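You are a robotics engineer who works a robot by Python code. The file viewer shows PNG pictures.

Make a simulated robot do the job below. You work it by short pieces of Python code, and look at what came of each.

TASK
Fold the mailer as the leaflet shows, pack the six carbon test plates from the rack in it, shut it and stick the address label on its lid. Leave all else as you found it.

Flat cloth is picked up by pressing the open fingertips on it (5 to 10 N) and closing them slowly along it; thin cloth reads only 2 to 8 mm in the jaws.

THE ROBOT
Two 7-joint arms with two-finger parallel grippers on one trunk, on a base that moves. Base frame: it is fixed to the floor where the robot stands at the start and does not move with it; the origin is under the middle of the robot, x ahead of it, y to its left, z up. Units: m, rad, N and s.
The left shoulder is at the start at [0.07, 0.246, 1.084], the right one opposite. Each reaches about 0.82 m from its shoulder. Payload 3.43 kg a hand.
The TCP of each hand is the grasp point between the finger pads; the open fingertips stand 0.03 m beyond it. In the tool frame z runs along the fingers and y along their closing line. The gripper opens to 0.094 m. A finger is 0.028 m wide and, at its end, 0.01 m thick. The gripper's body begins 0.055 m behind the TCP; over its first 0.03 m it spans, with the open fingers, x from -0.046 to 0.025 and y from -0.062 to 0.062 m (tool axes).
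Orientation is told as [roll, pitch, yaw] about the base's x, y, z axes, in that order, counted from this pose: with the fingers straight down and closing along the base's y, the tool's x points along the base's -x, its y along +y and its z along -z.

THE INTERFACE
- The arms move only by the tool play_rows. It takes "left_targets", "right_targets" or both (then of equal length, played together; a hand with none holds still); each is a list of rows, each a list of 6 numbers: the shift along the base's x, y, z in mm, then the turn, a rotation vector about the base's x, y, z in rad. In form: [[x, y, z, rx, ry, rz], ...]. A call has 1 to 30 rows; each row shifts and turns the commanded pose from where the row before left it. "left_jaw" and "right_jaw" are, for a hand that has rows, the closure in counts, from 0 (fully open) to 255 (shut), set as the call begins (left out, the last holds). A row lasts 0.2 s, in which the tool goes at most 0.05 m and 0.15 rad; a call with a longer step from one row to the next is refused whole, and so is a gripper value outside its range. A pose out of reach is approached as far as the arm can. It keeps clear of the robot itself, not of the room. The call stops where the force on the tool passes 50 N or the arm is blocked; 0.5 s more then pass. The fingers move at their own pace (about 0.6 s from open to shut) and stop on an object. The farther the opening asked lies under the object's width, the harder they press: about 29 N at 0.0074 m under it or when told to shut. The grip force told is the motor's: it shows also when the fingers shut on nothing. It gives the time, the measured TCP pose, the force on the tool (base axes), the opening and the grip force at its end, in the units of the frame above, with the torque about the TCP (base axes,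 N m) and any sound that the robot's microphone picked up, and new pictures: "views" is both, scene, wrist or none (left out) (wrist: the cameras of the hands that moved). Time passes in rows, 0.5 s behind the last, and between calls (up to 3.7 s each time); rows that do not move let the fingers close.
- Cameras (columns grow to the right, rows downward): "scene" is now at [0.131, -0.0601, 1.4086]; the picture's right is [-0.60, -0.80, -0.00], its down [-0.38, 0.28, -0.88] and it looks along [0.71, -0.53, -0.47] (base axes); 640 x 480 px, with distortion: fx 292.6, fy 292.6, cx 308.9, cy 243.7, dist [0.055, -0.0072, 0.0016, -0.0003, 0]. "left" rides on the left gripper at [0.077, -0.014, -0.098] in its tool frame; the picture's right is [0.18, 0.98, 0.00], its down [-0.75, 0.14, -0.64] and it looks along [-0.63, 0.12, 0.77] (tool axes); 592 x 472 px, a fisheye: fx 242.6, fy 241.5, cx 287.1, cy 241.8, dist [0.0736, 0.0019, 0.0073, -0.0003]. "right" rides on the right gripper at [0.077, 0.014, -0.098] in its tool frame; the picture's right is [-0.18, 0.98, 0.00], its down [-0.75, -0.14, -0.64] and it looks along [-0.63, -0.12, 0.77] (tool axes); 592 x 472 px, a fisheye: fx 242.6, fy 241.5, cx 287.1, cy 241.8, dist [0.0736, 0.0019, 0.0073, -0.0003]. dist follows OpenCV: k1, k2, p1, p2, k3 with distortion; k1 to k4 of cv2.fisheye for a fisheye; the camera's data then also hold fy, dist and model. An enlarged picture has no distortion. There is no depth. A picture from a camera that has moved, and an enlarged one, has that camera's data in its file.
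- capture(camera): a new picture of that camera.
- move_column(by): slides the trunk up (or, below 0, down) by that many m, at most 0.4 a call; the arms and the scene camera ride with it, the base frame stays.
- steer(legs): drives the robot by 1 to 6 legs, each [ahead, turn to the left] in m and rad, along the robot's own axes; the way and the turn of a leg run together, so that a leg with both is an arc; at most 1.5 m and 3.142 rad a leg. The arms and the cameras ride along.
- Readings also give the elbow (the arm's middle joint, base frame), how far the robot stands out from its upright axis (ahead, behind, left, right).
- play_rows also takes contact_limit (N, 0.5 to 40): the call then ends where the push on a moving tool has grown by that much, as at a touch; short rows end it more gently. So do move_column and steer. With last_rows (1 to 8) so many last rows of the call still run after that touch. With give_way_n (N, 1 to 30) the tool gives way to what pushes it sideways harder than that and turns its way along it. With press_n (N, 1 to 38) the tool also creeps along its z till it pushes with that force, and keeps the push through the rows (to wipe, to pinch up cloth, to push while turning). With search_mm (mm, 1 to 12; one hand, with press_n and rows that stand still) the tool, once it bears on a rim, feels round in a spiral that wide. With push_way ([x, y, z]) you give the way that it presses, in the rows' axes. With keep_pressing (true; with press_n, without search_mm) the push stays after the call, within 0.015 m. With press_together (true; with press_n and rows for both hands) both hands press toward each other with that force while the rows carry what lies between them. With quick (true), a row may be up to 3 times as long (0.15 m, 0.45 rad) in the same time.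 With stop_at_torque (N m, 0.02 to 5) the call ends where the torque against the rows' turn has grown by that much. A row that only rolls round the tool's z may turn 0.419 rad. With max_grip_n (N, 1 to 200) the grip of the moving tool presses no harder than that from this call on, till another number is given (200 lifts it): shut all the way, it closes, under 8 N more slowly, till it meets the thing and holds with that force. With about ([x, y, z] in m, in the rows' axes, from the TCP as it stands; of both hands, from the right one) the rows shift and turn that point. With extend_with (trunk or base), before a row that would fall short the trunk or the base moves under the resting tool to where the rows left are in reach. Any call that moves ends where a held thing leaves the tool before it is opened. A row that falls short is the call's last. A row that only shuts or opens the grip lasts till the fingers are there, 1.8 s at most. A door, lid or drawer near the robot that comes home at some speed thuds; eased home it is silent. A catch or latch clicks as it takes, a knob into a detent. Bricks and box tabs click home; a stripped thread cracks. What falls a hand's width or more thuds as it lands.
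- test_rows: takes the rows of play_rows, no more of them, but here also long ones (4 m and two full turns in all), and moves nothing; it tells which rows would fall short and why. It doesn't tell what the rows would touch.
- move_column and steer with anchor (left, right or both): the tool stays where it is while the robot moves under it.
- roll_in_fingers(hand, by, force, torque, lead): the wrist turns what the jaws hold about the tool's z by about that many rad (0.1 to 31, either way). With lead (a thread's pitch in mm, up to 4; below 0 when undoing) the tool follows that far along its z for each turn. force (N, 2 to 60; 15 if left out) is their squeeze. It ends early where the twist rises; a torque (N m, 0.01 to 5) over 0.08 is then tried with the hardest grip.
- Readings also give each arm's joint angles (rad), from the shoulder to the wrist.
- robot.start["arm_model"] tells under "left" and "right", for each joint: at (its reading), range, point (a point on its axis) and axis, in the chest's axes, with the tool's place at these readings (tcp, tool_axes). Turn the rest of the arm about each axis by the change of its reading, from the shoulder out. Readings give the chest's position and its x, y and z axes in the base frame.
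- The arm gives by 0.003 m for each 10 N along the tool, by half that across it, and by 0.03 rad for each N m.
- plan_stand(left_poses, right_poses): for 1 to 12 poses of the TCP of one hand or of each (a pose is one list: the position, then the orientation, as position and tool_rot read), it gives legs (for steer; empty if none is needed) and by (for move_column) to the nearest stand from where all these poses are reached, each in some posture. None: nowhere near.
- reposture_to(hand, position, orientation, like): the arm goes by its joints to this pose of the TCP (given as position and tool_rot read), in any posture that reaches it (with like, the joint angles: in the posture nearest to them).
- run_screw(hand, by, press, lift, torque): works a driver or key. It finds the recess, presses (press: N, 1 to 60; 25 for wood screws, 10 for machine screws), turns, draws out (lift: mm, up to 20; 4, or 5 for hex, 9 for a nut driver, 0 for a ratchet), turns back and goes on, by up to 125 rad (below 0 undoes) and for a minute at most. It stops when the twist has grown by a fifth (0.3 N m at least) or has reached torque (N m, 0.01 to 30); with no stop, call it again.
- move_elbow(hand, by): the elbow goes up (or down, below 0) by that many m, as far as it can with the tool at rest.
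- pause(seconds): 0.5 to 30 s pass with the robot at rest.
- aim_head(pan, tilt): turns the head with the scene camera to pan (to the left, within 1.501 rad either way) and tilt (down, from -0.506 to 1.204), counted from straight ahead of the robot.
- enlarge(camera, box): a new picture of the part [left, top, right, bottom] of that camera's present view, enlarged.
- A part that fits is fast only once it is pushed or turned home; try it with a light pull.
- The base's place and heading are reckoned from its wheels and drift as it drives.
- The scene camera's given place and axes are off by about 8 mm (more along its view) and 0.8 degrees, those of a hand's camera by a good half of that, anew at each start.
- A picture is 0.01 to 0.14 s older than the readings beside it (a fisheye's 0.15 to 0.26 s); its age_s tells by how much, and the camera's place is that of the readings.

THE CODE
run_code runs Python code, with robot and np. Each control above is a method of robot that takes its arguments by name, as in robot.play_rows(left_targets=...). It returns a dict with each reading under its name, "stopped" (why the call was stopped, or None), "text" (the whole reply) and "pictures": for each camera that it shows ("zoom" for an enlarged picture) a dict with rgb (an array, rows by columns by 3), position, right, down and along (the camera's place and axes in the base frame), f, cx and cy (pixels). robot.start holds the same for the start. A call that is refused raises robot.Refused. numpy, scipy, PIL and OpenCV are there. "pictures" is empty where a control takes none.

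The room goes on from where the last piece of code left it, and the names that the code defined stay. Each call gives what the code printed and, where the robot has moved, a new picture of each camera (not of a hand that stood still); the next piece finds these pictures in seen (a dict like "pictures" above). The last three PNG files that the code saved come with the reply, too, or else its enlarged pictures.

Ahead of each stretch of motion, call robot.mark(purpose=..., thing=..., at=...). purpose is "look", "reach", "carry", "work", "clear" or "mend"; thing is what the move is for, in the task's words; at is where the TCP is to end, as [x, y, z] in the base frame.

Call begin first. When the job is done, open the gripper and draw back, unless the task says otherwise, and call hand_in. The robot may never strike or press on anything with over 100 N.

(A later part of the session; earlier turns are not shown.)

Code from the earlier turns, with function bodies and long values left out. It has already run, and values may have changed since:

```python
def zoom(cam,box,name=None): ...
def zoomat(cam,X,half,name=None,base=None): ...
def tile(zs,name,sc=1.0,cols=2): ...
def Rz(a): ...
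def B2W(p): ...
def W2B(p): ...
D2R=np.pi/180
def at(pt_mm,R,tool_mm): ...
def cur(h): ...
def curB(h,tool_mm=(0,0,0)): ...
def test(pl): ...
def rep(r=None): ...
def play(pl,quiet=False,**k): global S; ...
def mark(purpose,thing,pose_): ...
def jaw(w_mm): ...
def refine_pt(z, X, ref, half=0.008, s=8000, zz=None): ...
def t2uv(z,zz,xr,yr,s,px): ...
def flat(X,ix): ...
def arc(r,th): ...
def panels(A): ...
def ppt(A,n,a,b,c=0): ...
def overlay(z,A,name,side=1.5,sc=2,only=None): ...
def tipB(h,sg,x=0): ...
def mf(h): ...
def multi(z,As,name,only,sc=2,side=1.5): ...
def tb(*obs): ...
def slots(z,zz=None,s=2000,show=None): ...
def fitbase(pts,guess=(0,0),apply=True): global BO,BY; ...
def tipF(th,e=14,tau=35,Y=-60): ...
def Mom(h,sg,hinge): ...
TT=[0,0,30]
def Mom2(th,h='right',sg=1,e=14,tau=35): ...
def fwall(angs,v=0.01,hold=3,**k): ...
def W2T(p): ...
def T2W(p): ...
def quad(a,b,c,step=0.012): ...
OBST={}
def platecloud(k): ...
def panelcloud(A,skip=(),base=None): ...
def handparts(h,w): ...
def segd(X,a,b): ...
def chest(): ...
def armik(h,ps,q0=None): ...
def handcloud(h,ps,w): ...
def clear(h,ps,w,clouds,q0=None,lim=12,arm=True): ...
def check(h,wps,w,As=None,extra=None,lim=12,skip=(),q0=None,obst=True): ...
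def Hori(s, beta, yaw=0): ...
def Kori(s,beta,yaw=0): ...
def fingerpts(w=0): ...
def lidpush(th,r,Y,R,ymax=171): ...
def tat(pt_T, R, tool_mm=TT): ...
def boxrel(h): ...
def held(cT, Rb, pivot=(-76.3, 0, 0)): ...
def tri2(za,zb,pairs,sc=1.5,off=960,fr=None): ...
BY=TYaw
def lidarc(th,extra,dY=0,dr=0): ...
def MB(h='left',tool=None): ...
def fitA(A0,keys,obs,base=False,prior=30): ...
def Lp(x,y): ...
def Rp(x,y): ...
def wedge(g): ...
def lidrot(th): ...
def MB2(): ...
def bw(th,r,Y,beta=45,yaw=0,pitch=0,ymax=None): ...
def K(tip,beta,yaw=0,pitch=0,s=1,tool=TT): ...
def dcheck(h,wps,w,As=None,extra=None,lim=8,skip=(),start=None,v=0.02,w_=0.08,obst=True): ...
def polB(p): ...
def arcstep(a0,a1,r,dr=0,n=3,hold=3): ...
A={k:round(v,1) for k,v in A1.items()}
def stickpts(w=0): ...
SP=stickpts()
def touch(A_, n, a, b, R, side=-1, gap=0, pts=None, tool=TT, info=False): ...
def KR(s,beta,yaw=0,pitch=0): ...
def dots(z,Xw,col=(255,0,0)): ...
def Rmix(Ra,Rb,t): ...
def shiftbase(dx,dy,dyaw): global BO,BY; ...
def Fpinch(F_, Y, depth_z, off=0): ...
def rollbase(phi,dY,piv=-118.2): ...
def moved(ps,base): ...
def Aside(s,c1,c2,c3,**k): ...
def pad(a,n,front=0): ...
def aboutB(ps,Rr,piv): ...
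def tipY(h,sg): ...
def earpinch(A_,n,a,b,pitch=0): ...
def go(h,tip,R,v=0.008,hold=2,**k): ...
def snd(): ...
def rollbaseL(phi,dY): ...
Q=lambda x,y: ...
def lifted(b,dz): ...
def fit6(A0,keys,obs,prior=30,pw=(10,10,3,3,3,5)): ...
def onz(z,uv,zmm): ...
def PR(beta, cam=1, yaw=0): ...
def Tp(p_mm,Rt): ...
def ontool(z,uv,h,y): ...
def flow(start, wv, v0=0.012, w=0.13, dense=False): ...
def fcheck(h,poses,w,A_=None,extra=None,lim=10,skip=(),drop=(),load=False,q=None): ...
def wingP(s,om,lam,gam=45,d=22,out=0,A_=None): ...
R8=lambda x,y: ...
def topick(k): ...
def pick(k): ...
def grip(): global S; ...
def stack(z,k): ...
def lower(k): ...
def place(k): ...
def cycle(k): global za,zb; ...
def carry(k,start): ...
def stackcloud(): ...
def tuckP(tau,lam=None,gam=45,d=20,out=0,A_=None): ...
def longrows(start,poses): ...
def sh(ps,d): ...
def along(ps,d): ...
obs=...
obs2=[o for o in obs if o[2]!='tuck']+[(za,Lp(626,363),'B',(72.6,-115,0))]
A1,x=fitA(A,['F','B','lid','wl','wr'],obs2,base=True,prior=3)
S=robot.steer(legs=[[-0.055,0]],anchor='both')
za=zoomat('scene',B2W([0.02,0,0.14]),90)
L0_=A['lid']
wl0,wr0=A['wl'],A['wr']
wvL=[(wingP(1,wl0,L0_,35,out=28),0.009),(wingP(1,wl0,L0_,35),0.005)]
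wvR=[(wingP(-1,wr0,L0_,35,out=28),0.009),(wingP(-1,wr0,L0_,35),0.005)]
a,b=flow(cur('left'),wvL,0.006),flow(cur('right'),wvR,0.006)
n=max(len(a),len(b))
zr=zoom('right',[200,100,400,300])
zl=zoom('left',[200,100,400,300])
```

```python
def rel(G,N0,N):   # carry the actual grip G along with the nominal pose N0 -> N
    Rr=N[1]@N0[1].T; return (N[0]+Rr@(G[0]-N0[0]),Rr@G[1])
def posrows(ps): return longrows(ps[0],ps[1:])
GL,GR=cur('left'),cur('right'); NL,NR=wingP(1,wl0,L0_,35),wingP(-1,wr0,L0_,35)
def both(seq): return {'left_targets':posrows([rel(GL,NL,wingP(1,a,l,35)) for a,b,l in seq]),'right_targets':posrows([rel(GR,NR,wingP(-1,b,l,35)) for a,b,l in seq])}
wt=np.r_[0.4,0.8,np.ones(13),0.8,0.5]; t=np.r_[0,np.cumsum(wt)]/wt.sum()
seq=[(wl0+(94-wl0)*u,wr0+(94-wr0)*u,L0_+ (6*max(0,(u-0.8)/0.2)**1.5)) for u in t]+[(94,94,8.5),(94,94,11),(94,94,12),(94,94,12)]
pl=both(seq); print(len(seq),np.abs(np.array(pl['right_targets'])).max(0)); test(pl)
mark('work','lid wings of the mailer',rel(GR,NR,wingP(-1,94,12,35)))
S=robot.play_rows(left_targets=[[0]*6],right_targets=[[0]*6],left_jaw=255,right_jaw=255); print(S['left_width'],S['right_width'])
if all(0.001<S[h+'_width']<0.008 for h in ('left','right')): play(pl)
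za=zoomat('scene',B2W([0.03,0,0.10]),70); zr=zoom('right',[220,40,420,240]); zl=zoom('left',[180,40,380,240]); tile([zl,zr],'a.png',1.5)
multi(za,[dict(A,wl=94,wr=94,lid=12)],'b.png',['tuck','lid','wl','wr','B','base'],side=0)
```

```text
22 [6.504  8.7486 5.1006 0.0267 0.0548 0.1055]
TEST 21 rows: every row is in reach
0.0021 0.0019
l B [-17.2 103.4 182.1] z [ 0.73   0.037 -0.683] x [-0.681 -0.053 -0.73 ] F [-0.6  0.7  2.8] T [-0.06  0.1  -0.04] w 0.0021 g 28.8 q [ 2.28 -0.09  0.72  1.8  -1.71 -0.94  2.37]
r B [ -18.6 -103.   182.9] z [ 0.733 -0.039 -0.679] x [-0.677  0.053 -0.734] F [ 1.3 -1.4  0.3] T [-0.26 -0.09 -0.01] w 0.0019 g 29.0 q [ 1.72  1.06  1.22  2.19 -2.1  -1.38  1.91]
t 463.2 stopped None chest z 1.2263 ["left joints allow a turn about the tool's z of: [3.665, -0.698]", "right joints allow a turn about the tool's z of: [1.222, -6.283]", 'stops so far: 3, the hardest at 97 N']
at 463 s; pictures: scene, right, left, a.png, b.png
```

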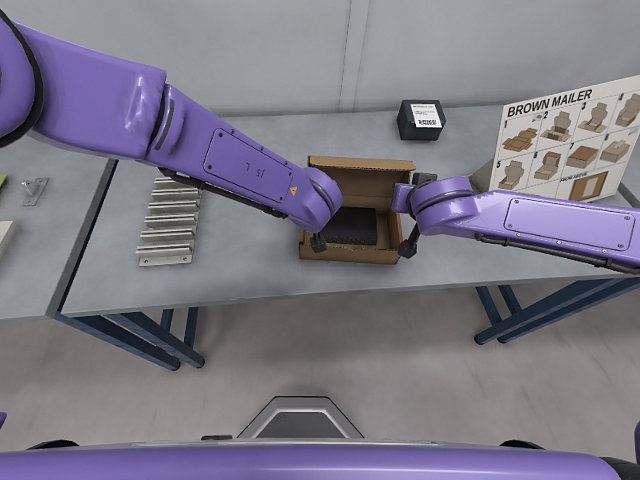

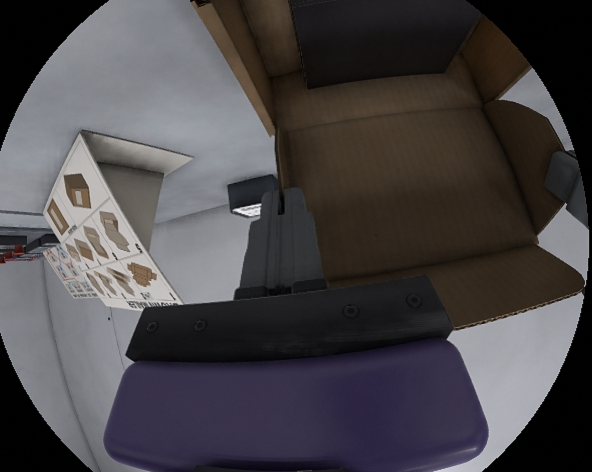

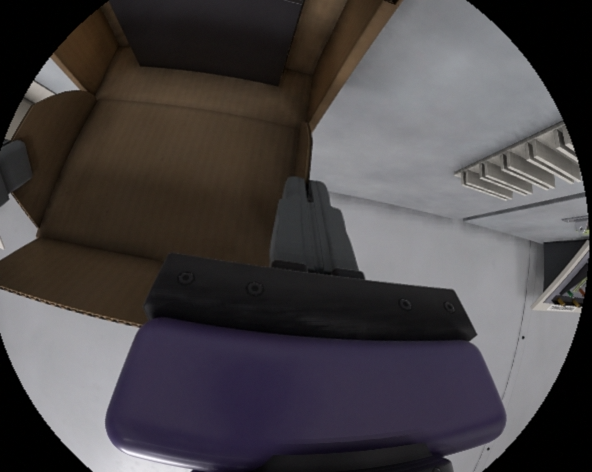

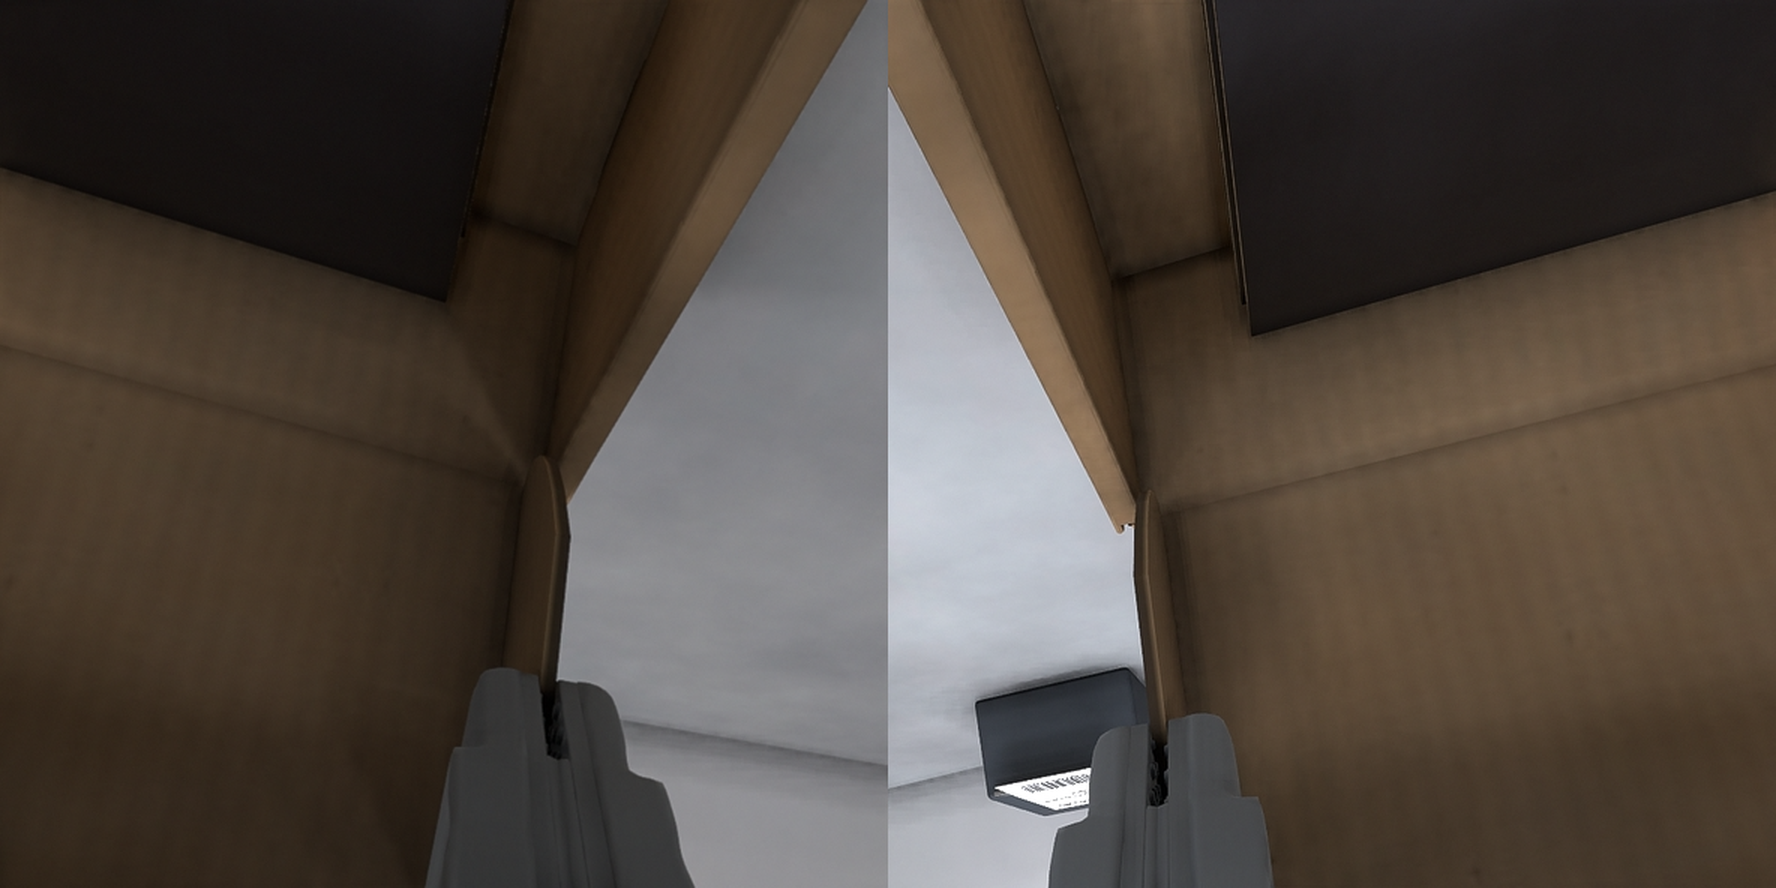

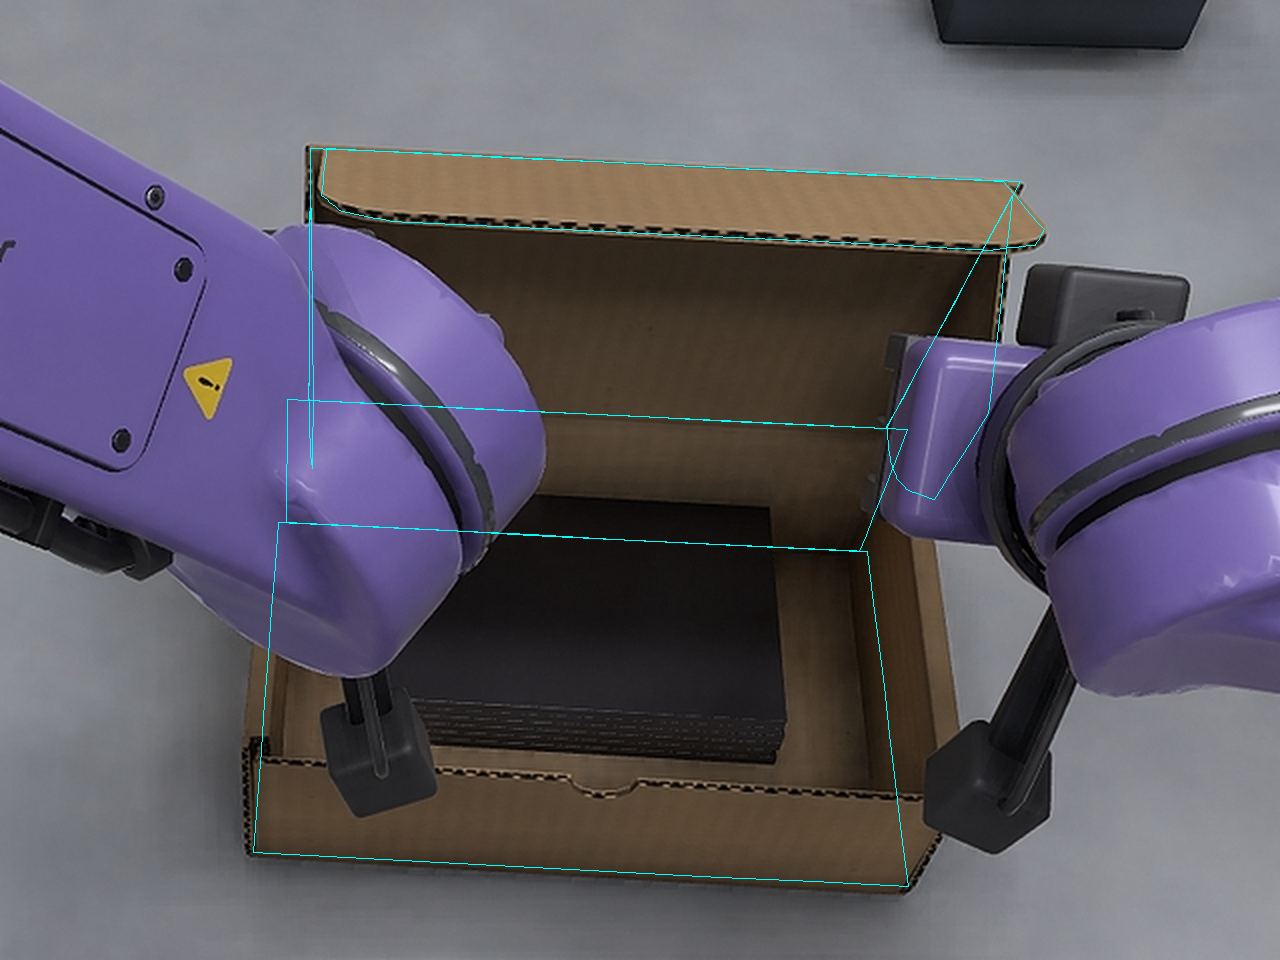

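```python
seq=[(94,94,l) for l in (12,13.5,16,18.5,21,23.5,26,28.5,31,33.5,36,38.5,40.5,42,42)]
pl=both(seq); test(pl)
mark('work','lid of the mailer',rel(GR,NR,wingP(-1,94,42,35)))
play(pl,contact_limit=10); print(snd())
za=zoomat('scene',B2W([0.0,0,0.09]),70); zr=zoom('right',[220,40,420,240]); zl=zoom('left',[180,40,380,240]); tile([zl,zr],'a.png',1.5)
multi(za,[dict(A,wl=94,wr=94,lid=42)],'b.png',['tuck','lid','wl','wr','B','base'],side=0)
```

```text
TEST 14 rows: every row is in reach
l B [-58.5 102.9 120.6] z [ 0.973  0.038 -0.229] x [-0.227 -0.061 -0.972] F [0.5 0.9 2. ] T [-0.05  0.03  0.02] w 0.0021 g 28.7 q [ 1.7   0.05  0.85  1.88 -2.27 -1.95  3.01]
r B [ -60.2 -100.8  121.7] z [ 0.975 -0.038 -0.221] x [-0.219  0.051 -0.974] F [ 0.4 -0.7  0.1] T [-0.19 -0.08 -0.16] w 0.0019 g 29.1 q [ 1.77  0.83  0.62  2.26 -2.86 -1.77  2.85]
t 466.8 stopped None chest z 1.2218 ["left joints allow a turn about the tool's z of: [1.92, -0.524]", "right joints allow a turn about the tool's z of: [0.175, -3.316]", 'stops so far: 3, the hardest at 97 N']
[]
at 467 s; pictures: scene, right, left, a.png, b.png
```

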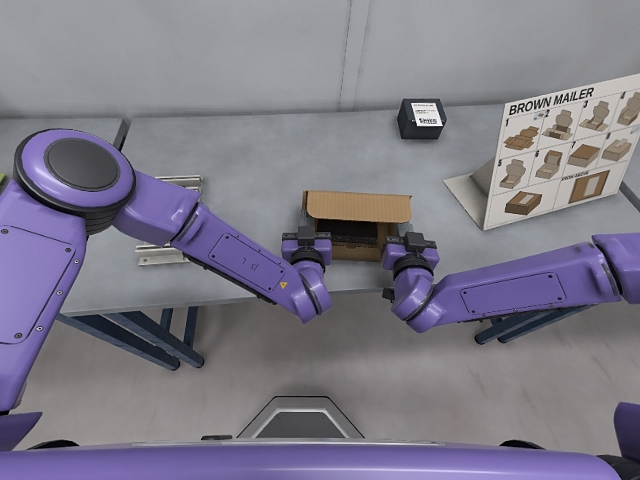

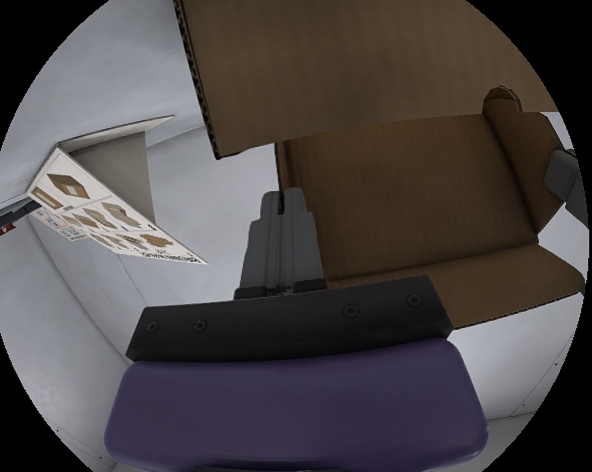

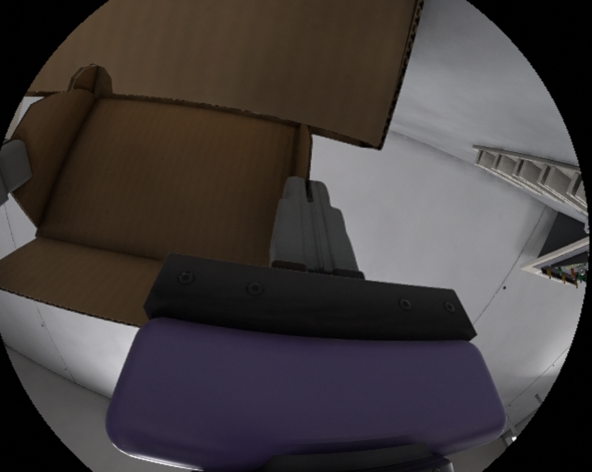

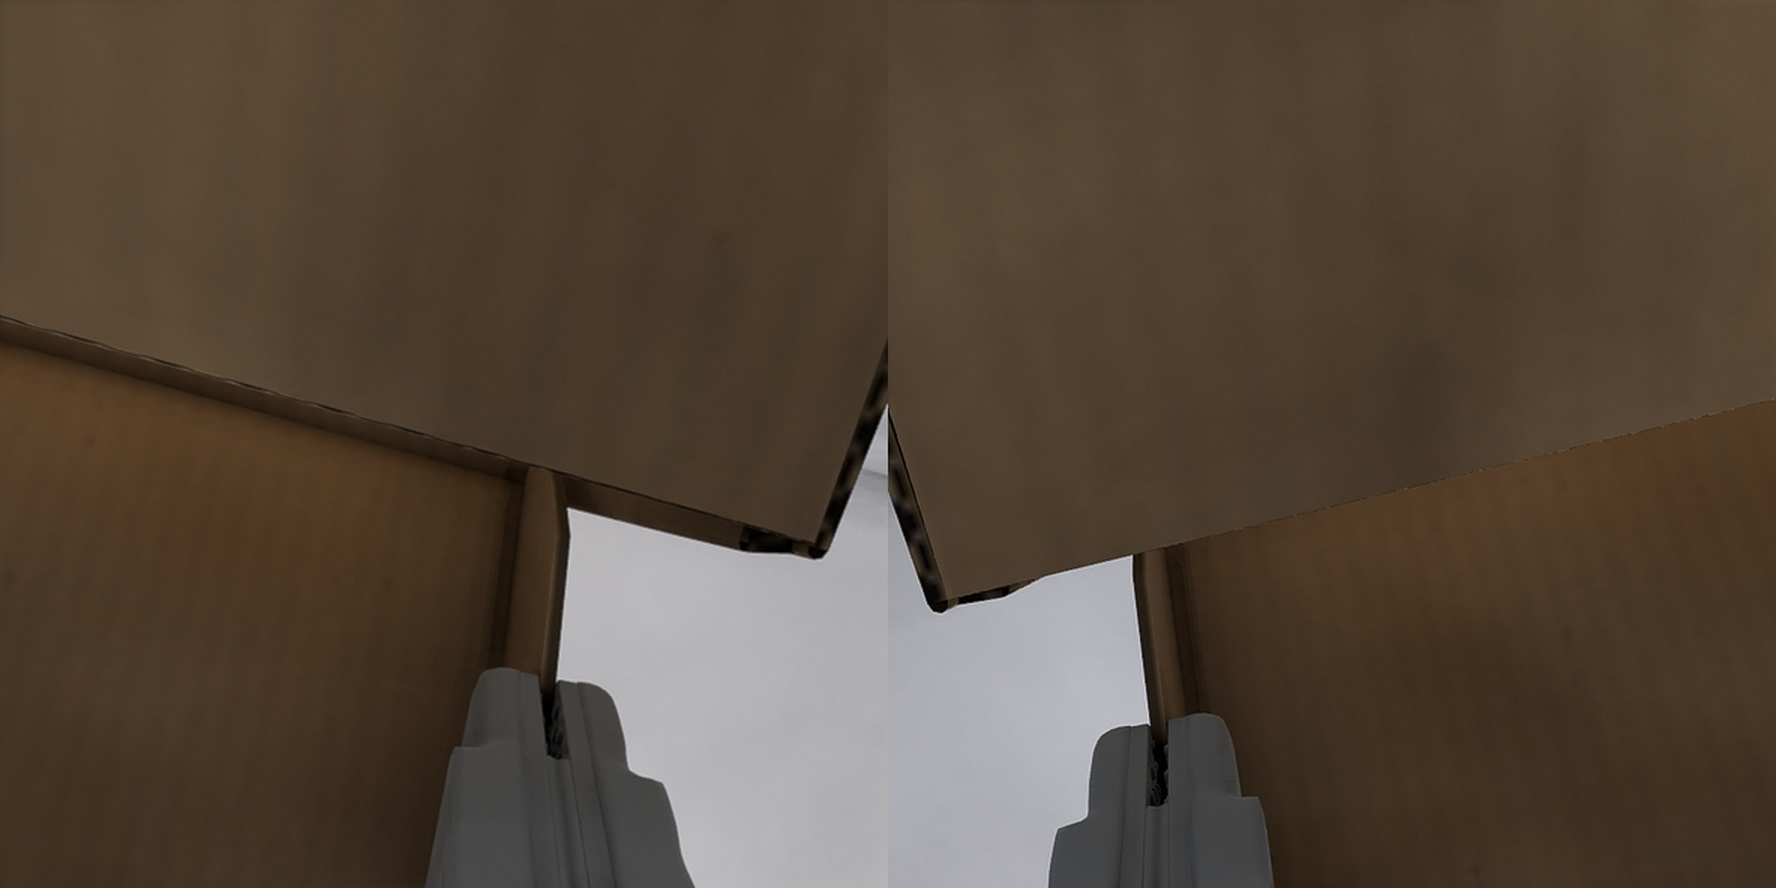

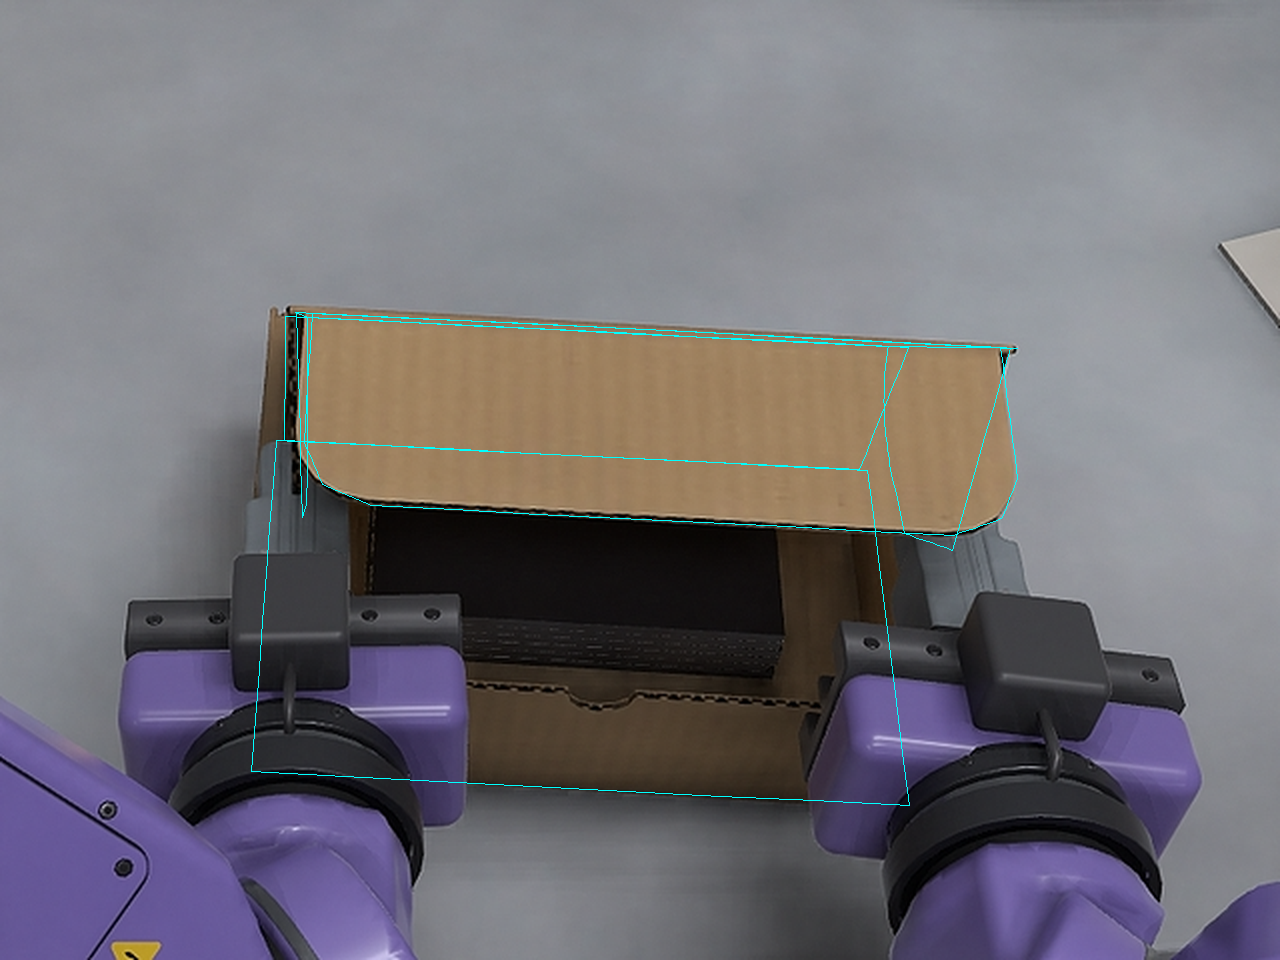

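```python
Fs={h:[] for h in ('left','right')}
for i in range(12):
    r=robot.capture(camera='left')
    if 'left_wrist_force' not in r: print(r.keys()); break
    for h in Fs: Fs[h].append(np.r_[np.array(r[h+'_wrist_force'])@Rz(BY),np.array(r[h+'_torque'])@Rz(BY)])
print(r.get('time_s'))
if Fs['left']:
    A2=dict(A,wl=94,wr=94,lid=42); Pn=panels(A2); Hh=Pn['lid'][0][:3,3]; tot=0
    for h,n in (('left','wl'),('right','wr')):
        m=np.mean(Fs[h],0); sd=np.std(Fs[h],0); p=curB(h)[0]; M=Pn[n][0]
        tot+=(np.cross((p-Hh)/1000,m[:3])+m[3:])[1]
        print(h,np.round(m,3),'sd',np.round(sd,2),'wing moment',round((np.cross((p-M[:3,3])/1000,m[:3])+m[3:])@M[:3,0],3))
    print('lid moment',tot)
```

```text
dict_keys(['stopped', 'text', 'taken', 'pictures'])
None
at 467 s; pictures: none, as the robot has not moved
```

```python
A.update(wl=90,wr=90,lid=42,tuck=53)
print('chest',np.round(W2B(S['chest position'])*1000)); 
for h in ('left','right'): print(h,np.round(W2B(armik(h,cur(h))[2])*1000)[[1,3,5]])
def backstop(ty,tz,beta,yaw,pitch,roll=0,gap=1):
    R=KR(-1,beta,yaw,pitch)@Rz(roll*D2R); X=(SP-np.array(TT))@R.T+[0,ty,tz]; m=(X[:,2]<71)&(X[:,1]>-119); i=np.argmin(np.where(m,X[:,0],99)); return at([78.3+gap-X[i,0],ty,tz],R,TT),X[i]
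cl=dict(OBST); cl.update(panelcloud(dict(A,lid=38)))
out=[]
for ty in (-30,-50,-70):
  for beta in (40,55,70):
    for roll in (0,-45,-90,45):
      for pitch in (0,8):
        ps,c=backstop(ty,48,beta,0,pitch,roll)
        res,q,ok=clear('right',ps,0,cl,[1.5,0.9,1.5,1.0,-0.5,-1.5,0.3],25)
        r2=[r for r in res if not (r[1][:3] in('tip','fin') and r[2] in ('B','ebr','or','ir','sr','base','lid'))]
        if ok: out.append((min([r[0] for r in r2]+[25]),ty,beta,roll,pitch,np.round(q,2).tolist(),np.round(c).tolist(),r2[:2]))
for o in sorted(out,key=lambda t:-t[0])[:22]: print(o)
```

```text
chest [-569.   90.  369.]
left [[-511.  339.  369.]
 [-220.  356.  375.]
 [-243.   96.  164.]]
right [[-488. -153.  369.]
 [-264. -337.  394.]
 [-245.  -94.  164.]]
(23, -50, 70, -45, 8, [1.4, 0.17, 1.47, 0.31, -0.59, -1.74, -0.09], [-19.0, -55.0, 68.0], [(23, 'cam', 'lid'), (23, 'cam', 'wr')])
(23, -70, 70, -45, 8, [1.4, 0.21, 1.47, 0.33, -0.59, -1.75, -0.11], [-19.0, -75.0, 68.0], [(23, 'fing+', 'wr'), (23, 'fing-', 'wr')])
(19, -70, 70, 45, 8, [1.44, 0.21, 1.24, 0.34, -0.38, -1.71, 1.42], [-19.0, -77.0, 67.0], [(19, 'body', 'lid'), (19, 'body', 'wr')])
(17, -30, 70, 45, 8, [1.42, 0.07, 1.25, 0.2, -0.37, -1.73, 1.44], [-19.0, -37.0, 67.0], [(17, 'body', 'lid')])
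(17, -50, 70, 45, 8, [1.44, 0.16, 1.24, 0.3, -0.38, -1.71, 1.44], [-19.0, -57.0, 67.0], [(17, 'body', 'lid'), (19, 'body', 'wr')])
(14, -30, 70, -90, 8, [1.38, 0.19, 1.57, 0.42, -0.71, -1.72, -0.81], [-14.0, -49.0, 62.0], [(14, 'body', 'lid')])
(14, -50, 70, -45, 0, [1.43, 0.42, 1.44, 0.78, -0.78, -1.45, -0.05], [-21.0, -56.0, 68.0], [(14, 'body', 'lid'), (14, 'cam', 'lid')])
(14, -50, 70, -90, 8, [1.38, 0.24, 1.57, 0.45, -0.7, -1.73, -0.82], [-14.0, -69.0, 62.0], [(14, 'body', 'lid'), (14, 'body', 'wr')])
(14, -70, 70, -45, 0, [1.43, 0.45, 1.45, 0.79, -0.77, -1.46, -0.07], [-21.0, -76.0, 68.0], [(14, 'body', 'lid'), (22, 'fing+', 'wr')])
(14, -70, 70, -90, 8, [1.38, 0.28, 1.57, 0.47, -0.7, -1.74, -0.84], [-14.0, -89.0, 62.0], [(14, 'fing+', 'wr'), (17, 'body', 'lid')])
(13, -70, 55, 45, 0, [1.43, 0.49, 1.32, 0.7, -0.37, -1.39, 1.21], [-21.0, -87.0, 69.0], [(13, 'fing-', 'wr'), (20, 'body', 'lid')])
(11, -30, 55, -45, 0, [1.34, 0.44, 1.56, 0.72, -0.6, -1.41, -0.24], [-21.0, -44.0, 71.0], [(11, 'body', 'lid'), (17, 'cam', 'lid')])
(11, -50, 40, 45, 0, [1.31, 0.43, 1.44, 0.52, -0.12, -1.5, 1.05], [-21.0, -78.0, 70.0], [(11, 'body', 'wr'), (12, 'body', 'lid')])
(11, -50, 55, -45, 0, [1.34, 0.47, 1.56, 0.72, -0.59, -1.43, -0.26], [-21.0, -64.0, 71.0], [(11, 'body', 'lid'), (20, 'body', 'wr')])
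(11, -70, 55, -45, 0, [1.33, 0.5, 1.57, 0.71, -0.57, -1.46, -0.28], [-21.0, -84.0, 71.0], [(11, 'body', 'lid'), (11, 'body', 'wr')])
(11, -70, 70, 45, 0, [1.52, 0.43, 1.21, 0.79, -0.58, -1.38, 1.43], [-21.0, -80.0, 70.0], [(11, 'body', 'lid'), (11, 'body', 'wr')])
(10, -30, 70, -45, 8, [1.39, 0.08, 1.48, 0.21, -0.59, -1.75, -0.1], [-19.0, -35.0, 68.0], [(10, 'cam', 'lid'), (10, 'cam', 'wr')])
(8, -30, 70, 0, 8, [1.43, 0.19, 1.34, 0.42, -0.51, -1.67, 0.72], [-14.0, -39.0, 47.0], [(8, 'cam', 'lid'), (14, 'cam', 'tuck')])
(8, -50, 55, -90, 8, [1.32, 0.29, 1.68, 0.38, -0.54, -1.72, -0.97], [-15.0, -72.0, 57.0], [(8, 'body', 'lid'), (8, 'body', 'wr')])
(8, -50, 70, 0, 8, [1.44, 0.24, 1.34, 0.45, -0.51, -1.67, 0.71], [-14.0, -59.0, 47.0], [(8, 'cam', 'lid'), (14, 'cam', 'tuck')])
(8, -70, 55, 0, 8, [1.36, 0.3, 1.45, 0.35, -0.32, -1.71, 0.54], [-15.0, -78.0, 44.0], [(8, 'fing-', 'wr'), (12, 'cam', 'lid')])
(8, -70, 70, 0, 8, [1.44, 0.28, 1.35, 0.47, -0.51, -1.68, 0.69], [-14.0, -79.0, 47.0], [(8, 'cam', 'lid'), (9, 'cam', 'wr')])
at 467 s; pictures: none, as the robot has not moved
```

```python
RLid=KR(-1,58,0); CR=[13,-9,29.3]
def lidP(lam,a=62,Y=-5,gap=0):
    M=panels(dict(A,lid=lam))['lid'][0]; return at((M@[a,Y,-1.5-gap,1])[:3],RLid,CR)
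RTk=KR(1,90,0,-24); CL=[-13,0,29.3]
def tkP(lam,tau,b,Y=10,gap=0):
    M=panels(dict(A,lid=lam,tuck=tau))['tuck'][0]; return at((M@[b,Y,-1.5-gap,1])[:3],RTk,CL)
seqE=[(44,53,30,10),(50,58,36,2),(54,72,42,0),(56,86,46,0),(58,98,48,0),(60,105,48,0),(64,105,46,0),(68,104,43,0)]
qL=qR=None
for lam,tau,b,gp in seqE:
    A_=dict(A,lid=lam,tuck=tau); pL,pR=tkP(lam,tau,b,gap=gp),lidP(lam)
    print(lam,tau,'tuck tip',np.round((panels(A_)['tuck'][0]@[66.3,0,-1.5,1])[:3],1))
    qL=check('left',[pL],0,A_,extra={'R':handcloud('right',pR,0)},lim=30,skip=('tuck',),q0=qL); qR=check('right',[pR],0,A_,lim=20,q0=qR)
check('right',[lidP(80),lidP(92)],0,[dict(A,lid=80,tuck=95),dict(A,lid=92,tuck=90)],lim=20,q0=qR)
t0,R0_=curB('right',TT); z0=R0_[:,2]
wvR1=[(at(t0-z0*38,R0_,TT),0.018),(at([-88,-140,146],Rmix(R0_,RLid,0.22),TT),0.028),(at([-50,-150,196],Rmix(R0_,RLid,0.62),TT),0.03)]
wvR2=[(at([28,-70,178],Rmix(R0_,RLid,0.95),TT),0.026),(lidP(42,gap=16),0.012),(lidP(42,gap=0.5),0.005)]
Lh={'L':handcloud('left',cur('left'),2)}
fcheck('right',flow(cur('right'),wvR1+wvR2,dense=True),24,A,Lh,lim=22)
print(robot.test_rows(right_targets=flow(cur('right'),wvR1+wvR2))['text'],len(flow(cur('right'),wvR1+wvR2)))
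```

```text
44 53 tuck tip [-92.9   0.  172. ]
0 ok [ 1.96  0.    1.25  1.58 -1.19 -1.46  1.97] body/R:21
0 ok [ 2.13 -0.12 -0.1   1.26 -2.61  1.2   2.38] tip-/lid:1 tip+/lid:5 fing-/lid:8 fing+/lid:14
50 58 tuck tip [-101.1    0.   148.1]
0 ok [ 1.93 -0.01  1.21  1.63 -1.25 -1.42  2.03] body/R:26
0 ok [ 2.13 -0.11 -0.1   1.28 -2.59  1.18  2.37] tip-/lid:2 tip+/lid:5 fing-/lid:9 fing+/lid:15
54 72 tuck tip [-98.5   0.  121.2]
0 ok [ 1.9  -0.02  1.18  1.65 -1.3  -1.39  2.06] 
0 ok [ 2.14 -0.11 -0.1   1.3  -2.59  1.16  2.36] tip-/lid:2 tip+/lid:5 fing-/lid:9 fing+/lid:16
56 86 tuck tip [-89.    0.  103.4]
0 ok [ 1.87 -0.03  1.16  1.63 -1.34 -1.36  2.07] 
0 ok [ 2.14 -0.11 -0.09  1.3  -2.58  1.16  2.36] tip-/lid:2 tip+/lid:5 fing-/lid:10 fing+/lid:17
58 98 tuck tip [-78.2   0.   90.4]
0 ok [ 1.84 -0.04  1.14  1.61 -1.37 -1.35  2.05] tip+/F:29 tip-/F:29
0 ok [ 2.14 -0.11 -0.09  1.31 -2.58  1.15  2.36] tip-/lid:2 tip+/lid:5 fing-/lid:10 fing+/lid:17
60 105 tuck tip [-71.2   0.   82.2]
0 ok [ 1.83 -0.05  1.13  1.58 -1.38 -1.33  2.04] tip+/F:20 tip-/F:20 body/R:30 fing+/lid:30 fing-/lid:30
0 ok [ 2.13 -0.11 -0.09  1.31 -2.58  1.15  2.36] tip-/lid:2 tip+/lid:5 fing-/lid:10 fing+/lid:17
64 105 tuck tip [-71.6   0.   71.9]
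0 ok [ 1.81 -0.05  1.12  1.58 -1.4  -1.32  2.05] tip+/F:13 tip-/F:13 fing+/lid:26 fing-/lid:26
0 ok [ 2.13 -0.11 -0.09  1.32 -2.57  1.13  2.35] tip-/lid:2 tip+/lid:5 fing-/lid:11 fing+/lid:18
68 104 tuck tip [-72.5   0.   61.7]
0 ok [ 1.8  -0.06  1.11  1.58 -1.42 -1.31  2.06] tip+/F:8 tip-/F:8 fing+/lid:23 fing-/lid:23 fing+/F:25 fing-/F:25
0 ok [ 2.13 -0.11 -0.08  1.33 -2.56  1.12  2.35] tip-/lid:2 tip+/lid:6 fing-/lid:11 fing+/lid:18
0 ok [ 2.11 -0.11 -0.08  1.34 -2.55  1.09  2.34] tip-/lid:2 tip+/lid:6 fing-/lid:12
1 ok [ 2.08 -0.1  -0.07  1.33 -2.53  1.07  2.33] tip-/lid:1 tip+/lid:5 fing-/lid:11 fing+/lid:19
right 38 pts noik 10 q_end [ 2.13  0.    0.04  1.25 -2.79  1.12  2.5 ] tip-/lid:-1@37 tip-/wr:4@1 fing-/lid:4@37 fing-/wr:6@0 tip+/lid:8@37 tip+/tuck:9@24 tip+/wr:15@24 tip-/tuck:15@25 fing+/wr:17@0 fing+/lid:18@37 fing-/tuck:20@26 sbox/tuck:21@0
right hand would fall short: row 5, 6, 7 (row 5: joint 4, 5 at its end (1 is at the shoulder); short by 0.01 m and 0.052 rad; another posture of the arm reaches the last pose; with extend_with the robot looks for a place from which the rows are in reach) 22
at 467 s; pictures: scene
```

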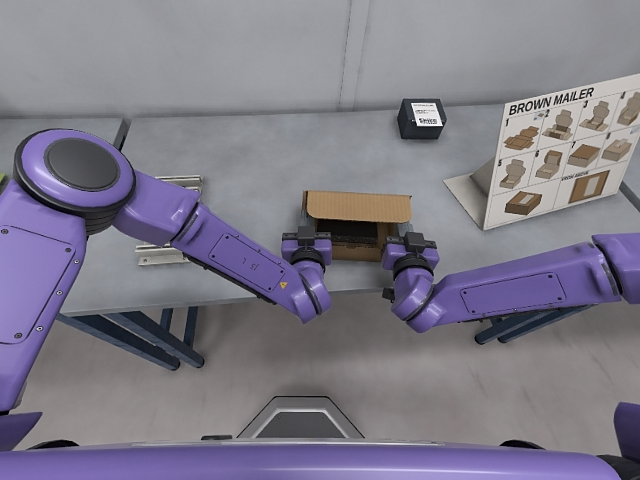

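```python
wvR1=[(at(t0-z0*32+[0,-2,0],R0_,TT),0.014),(at([-60,-145,122],KR(-1,90,0,-68),TT),0.024),(at([-36,-168,148],KR(-1,88,0,-44),TT),0.03)]
wvR2=[(at([8,-150,178],KR(-1,76,0,-18),TT),0.03),(at([48,-70,165],KR(-1,61,0,-2),TT),0.028),(lidP(42,gap=16),0.012),(lidP(42,gap=0.5),0.005)]
q=fcheck('right',flow(cur('right'),wvR1,dense=True),24,A,Lh,lim=22)
fcheck('right',flow(wvR1[-1][0],wvR2,dense=True),0,A,Lh,lim=22,q=q)
rr=flow(cur('right'),wvR1+wvR2); print(robot.test_rows(right_targets=rr)['text'],len(rr))
# left: from its wing to the tuck
tl,Rl=curB('left',TT); zl_=Rl[:,2]
wvL1=[(at(tl-zl_*36+[0,2,0],Rl,TT),0.016),(at([-104,100,140],KR(1,90,0,-62),TT),0.028)]
wvL2=[(at([-112,62,190],KR(1,90,0,-40),TT),0.028),(tkP(48,53,30,gap=22),0.016),(tkP(50,55,34,gap=6),0.008)]
q=fcheck('left',flow(cur('left'),wvL1,dense=True),24,A,None,lim=22)
fcheck('left',flow(wvL1[-1][0],wvL2,dense=True),0,dict(A,lid=46),{'R':handcloud('right',lidP(44),0)},lim=25,q=q)
ps=[a for a,_ in wvL1+wvL2]+[tkP(l,t,b) for l,t,b,_ in seqE[2:]]; pr=[a for a,_ in wvR1+wvR2]
print(robot.test_rows(left_targets=longrows(cur('left'),[cur('left')]*len(pr)+ps),right_targets=longrows(cur('right'),pr+[lidP(l) for l in (42,42,44,48,50)]+[lidP(l) for l,t,b,_ in seqE[2:]]))['text'])
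```

```text
right 14 pts noik 3 q_end [ 2.68  0.44 -0.01  2.32 -2.69 -0.53  2.61] tip-/wr:5@1 fing-/wr:6@0 tip+/wr:14@4 fing+/wr:17@0 sbox/tuck:21@0
right 24 pts noik 0 q_end [ 2.13 -0.03  0.    1.25 -2.74  1.14  2.47] tip-/lid:2@23 tip+/lid:5@23 fing-/lid:8@23 fing+/lid:14@23
every row is in reach 22
left 7 pts noik 0 q_end [ 1.67  0.24  1.1   2.18 -2.07 -2.02  2.77] fing+/wl:8@0 tip+/wl:8@0 tip-/wl:13@1 fing-/wl:15@0 sbox/tuck:19@0 body/tuck:21@0
left 14 pts noik 0 q_end [ 1.63  0.06  1.49  1.63 -1.38 -1.78  2.11] tip-/tuck:-4@13 tip+/tuck:-4@13 fing-/tuck:8@13 fing+/tuck:8@13
every row is in reach
at 467 s; pictures: scene
```

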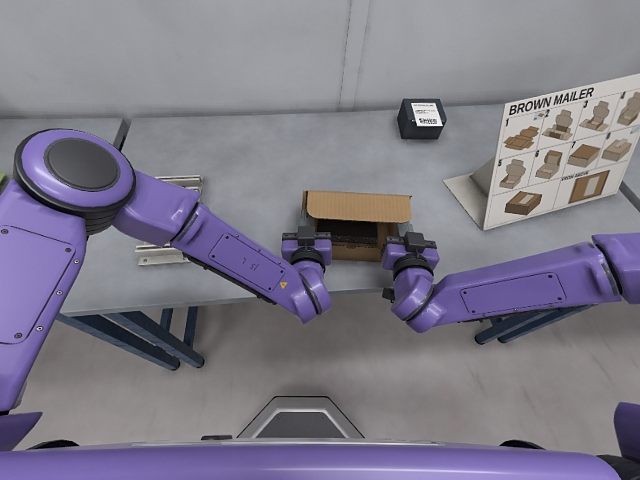

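```python
mark('clear','right lid wing of the mailer',wvR1[-1][0])
play({'right_targets':[[0]*6]+flow(cur('right'),wvR1,0.006)},right_jaw=jaw(22)); print(np.round(W2B(S['right_elbow'])*1000))
q=fcheck('right',flow(cur('right'),wvR2,dense=True),0,A,Lh,lim=22); rr=flow(cur('right'),wvR2,0.015); test({'right_targets':rr})
za=zoomat('scene',B2W([0.0,0,0.09]),70); zr=zoom('right',[230,40,560,330]); tile([za,zr],'a.png',1.5)
```

```text
l B [-59.7 102.  120.4] z [ 0.974  0.04  -0.224] x [-0.222 -0.061 -0.973] F [0.6 1.6 0.8] T [-0.08 -0.09  0.01] w 0.0021 g 28.6 q [ 1.69  0.04  0.84  1.88 -2.28 -1.96  3.02]
r B [ -57.9 -169.4  168.1] z [ 0.691  0.036 -0.722] x [-0.723  0.005 -0.691] F [0.6 0.1 0.7] T [0.04 0.02 0.01] w 0.0219 g 0.1 q [ 2.67  0.6   0.04  2.32 -2.52 -0.59  2.35]
t 469.8 stopped None chest z 1.2232 ["right joints allow a turn about the tool's z of: [1.222, -5.76]", 'stops so far: 3, the hardest at 97 N']
[-345. -306.  573.]
right 24 pts noik 0 q_end [ 2.13 -0.08 -0.06  1.25 -2.66  1.17  2.42] tip-/lid:2@23 tip+/lid:5@23 fing-/lid:8@23 fing+/lid:14@23
TEST 14 rows: every row is in reach
at 470 s; pictures: scene, right, a.png
```

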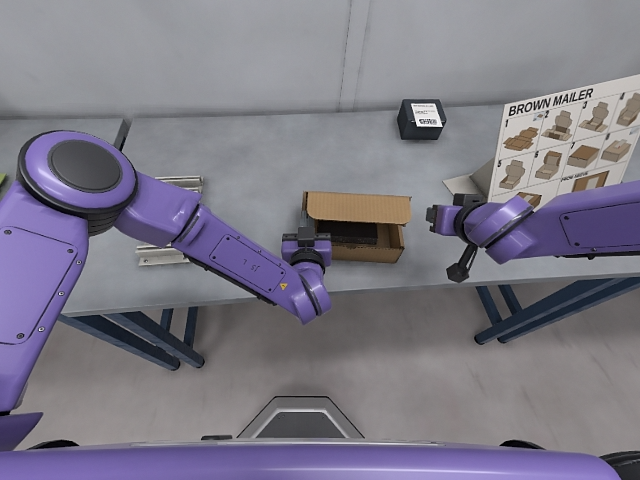

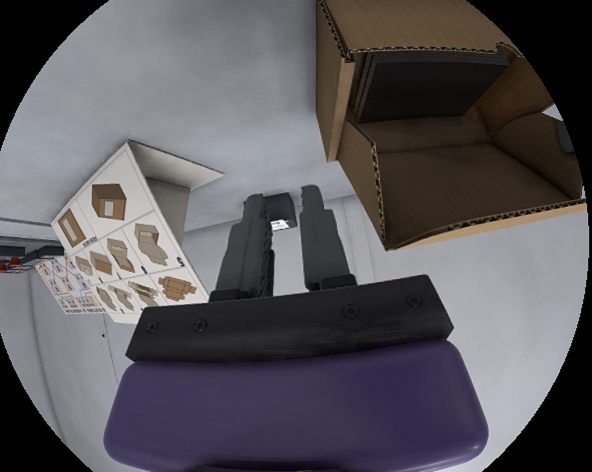

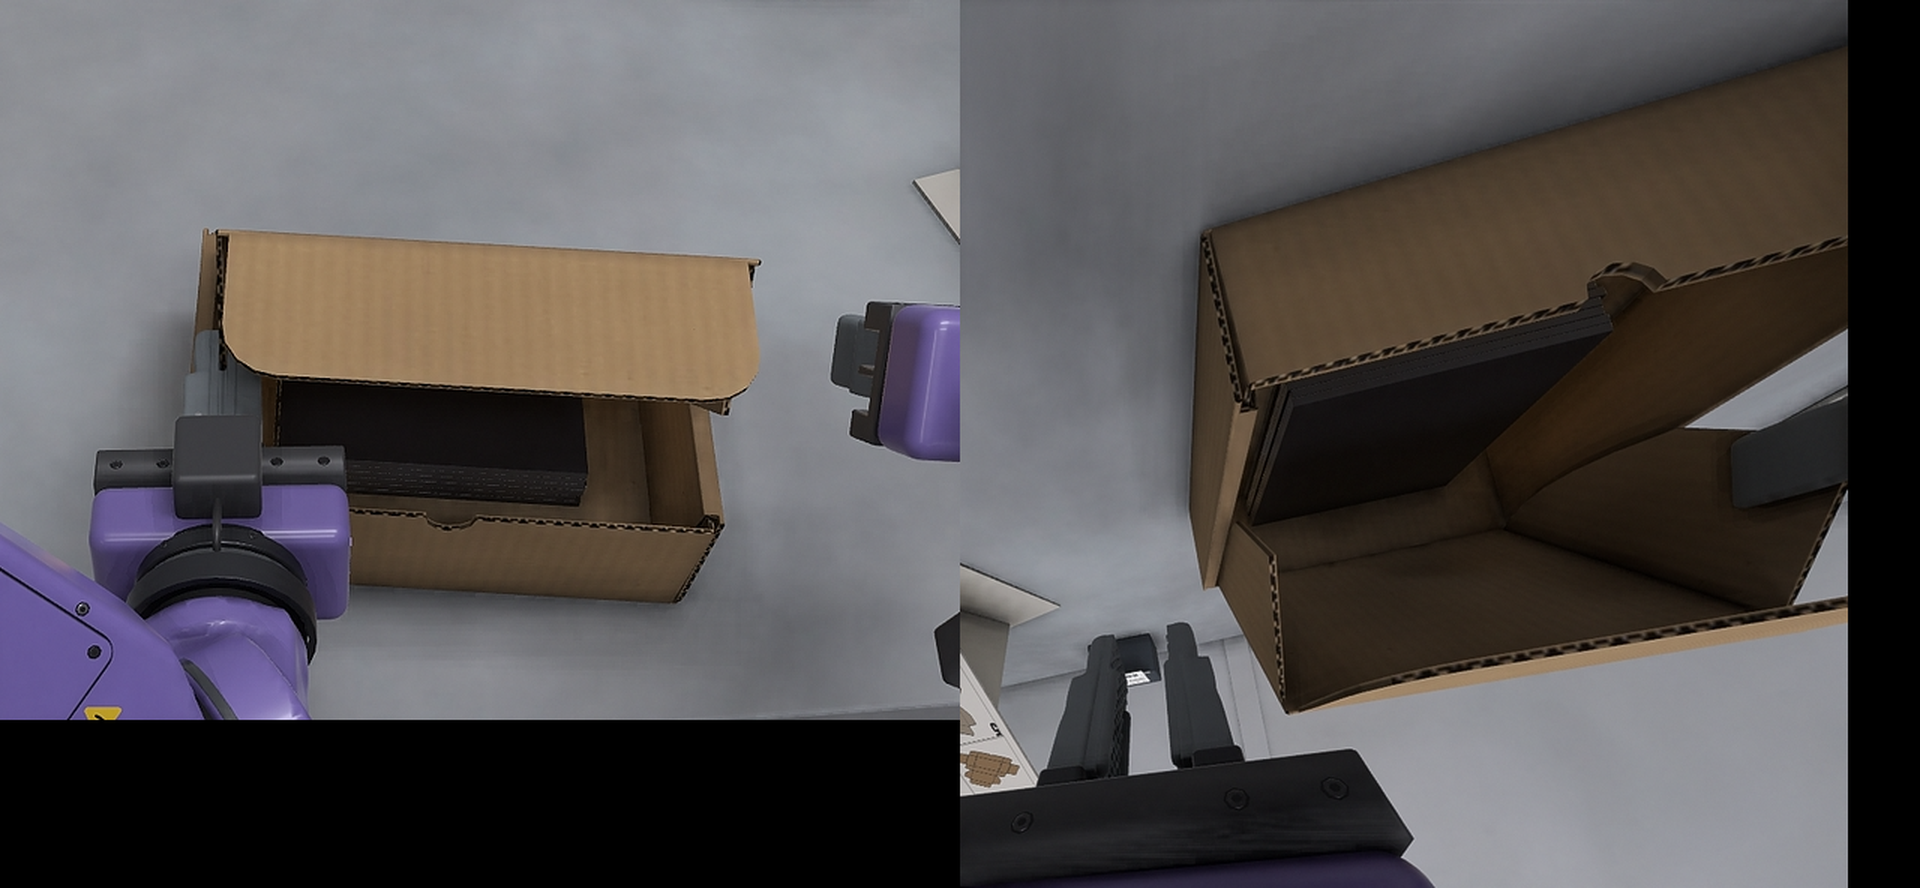

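```python
mark('reach','lid of the mailer',wvR2[-1][0])
play({'right_targets':rr+[[0]*6]*2},right_jaw=255); print('CR',np.round(curB('right',CR)[0],1),np.round(W2B(lidP(42)[0]+lidP(42)[1]@np.array(CR)/1000)*1000,1),mf('right'),mf('left'),np.round(W2B(S['right_elbow'])*1000))
za=zoomat('scene',B2W([0.0,0,0.09]),70); zr=zoom('right',[180,0,480,280]); tile([za,zr],'a.png',1.5)
```

```text
l B [-60.  102.  120.5] z [ 0.973  0.041 -0.226] x [-0.223 -0.061 -0.973] F [-0.7  0.5  1.9] T [-0.05 -0.09 -0.04] w 0.0021 g 29.0 q [ 1.69  0.04  0.84  1.88 -2.28 -1.96  3.02]
r B [ 50.2 -11.7 149.7] z [-0.001  0.534 -0.846] x [-1.    -0.004 -0.001] F [0.1 0.  0.4] T [-0.03 -0.    0.03] w 0.0 g 22.8 q [ 2.1  -0.22 -0.25  1.24 -2.46  1.31  2.28]
t 473.1 stopped None chest z 1.2231 ['left_mean force: [0.24, 1.2, 1.97]', 'right_mean force: [-0.03, -0.38, -0.29]', "right joints allow a turn about the tool's z of: [0.698, -5.411]", 'stops so far: 3, the hardest at 97 N']
CR [ 37.2  -3.7 120.1] [ 36.1  -5.  118.2] [ 0.14 -0.35 -0.29] [-0.31  1.18  1.97] [-232.  -82.  492.]
at 473 s; pictures: scene, right, a.png
```

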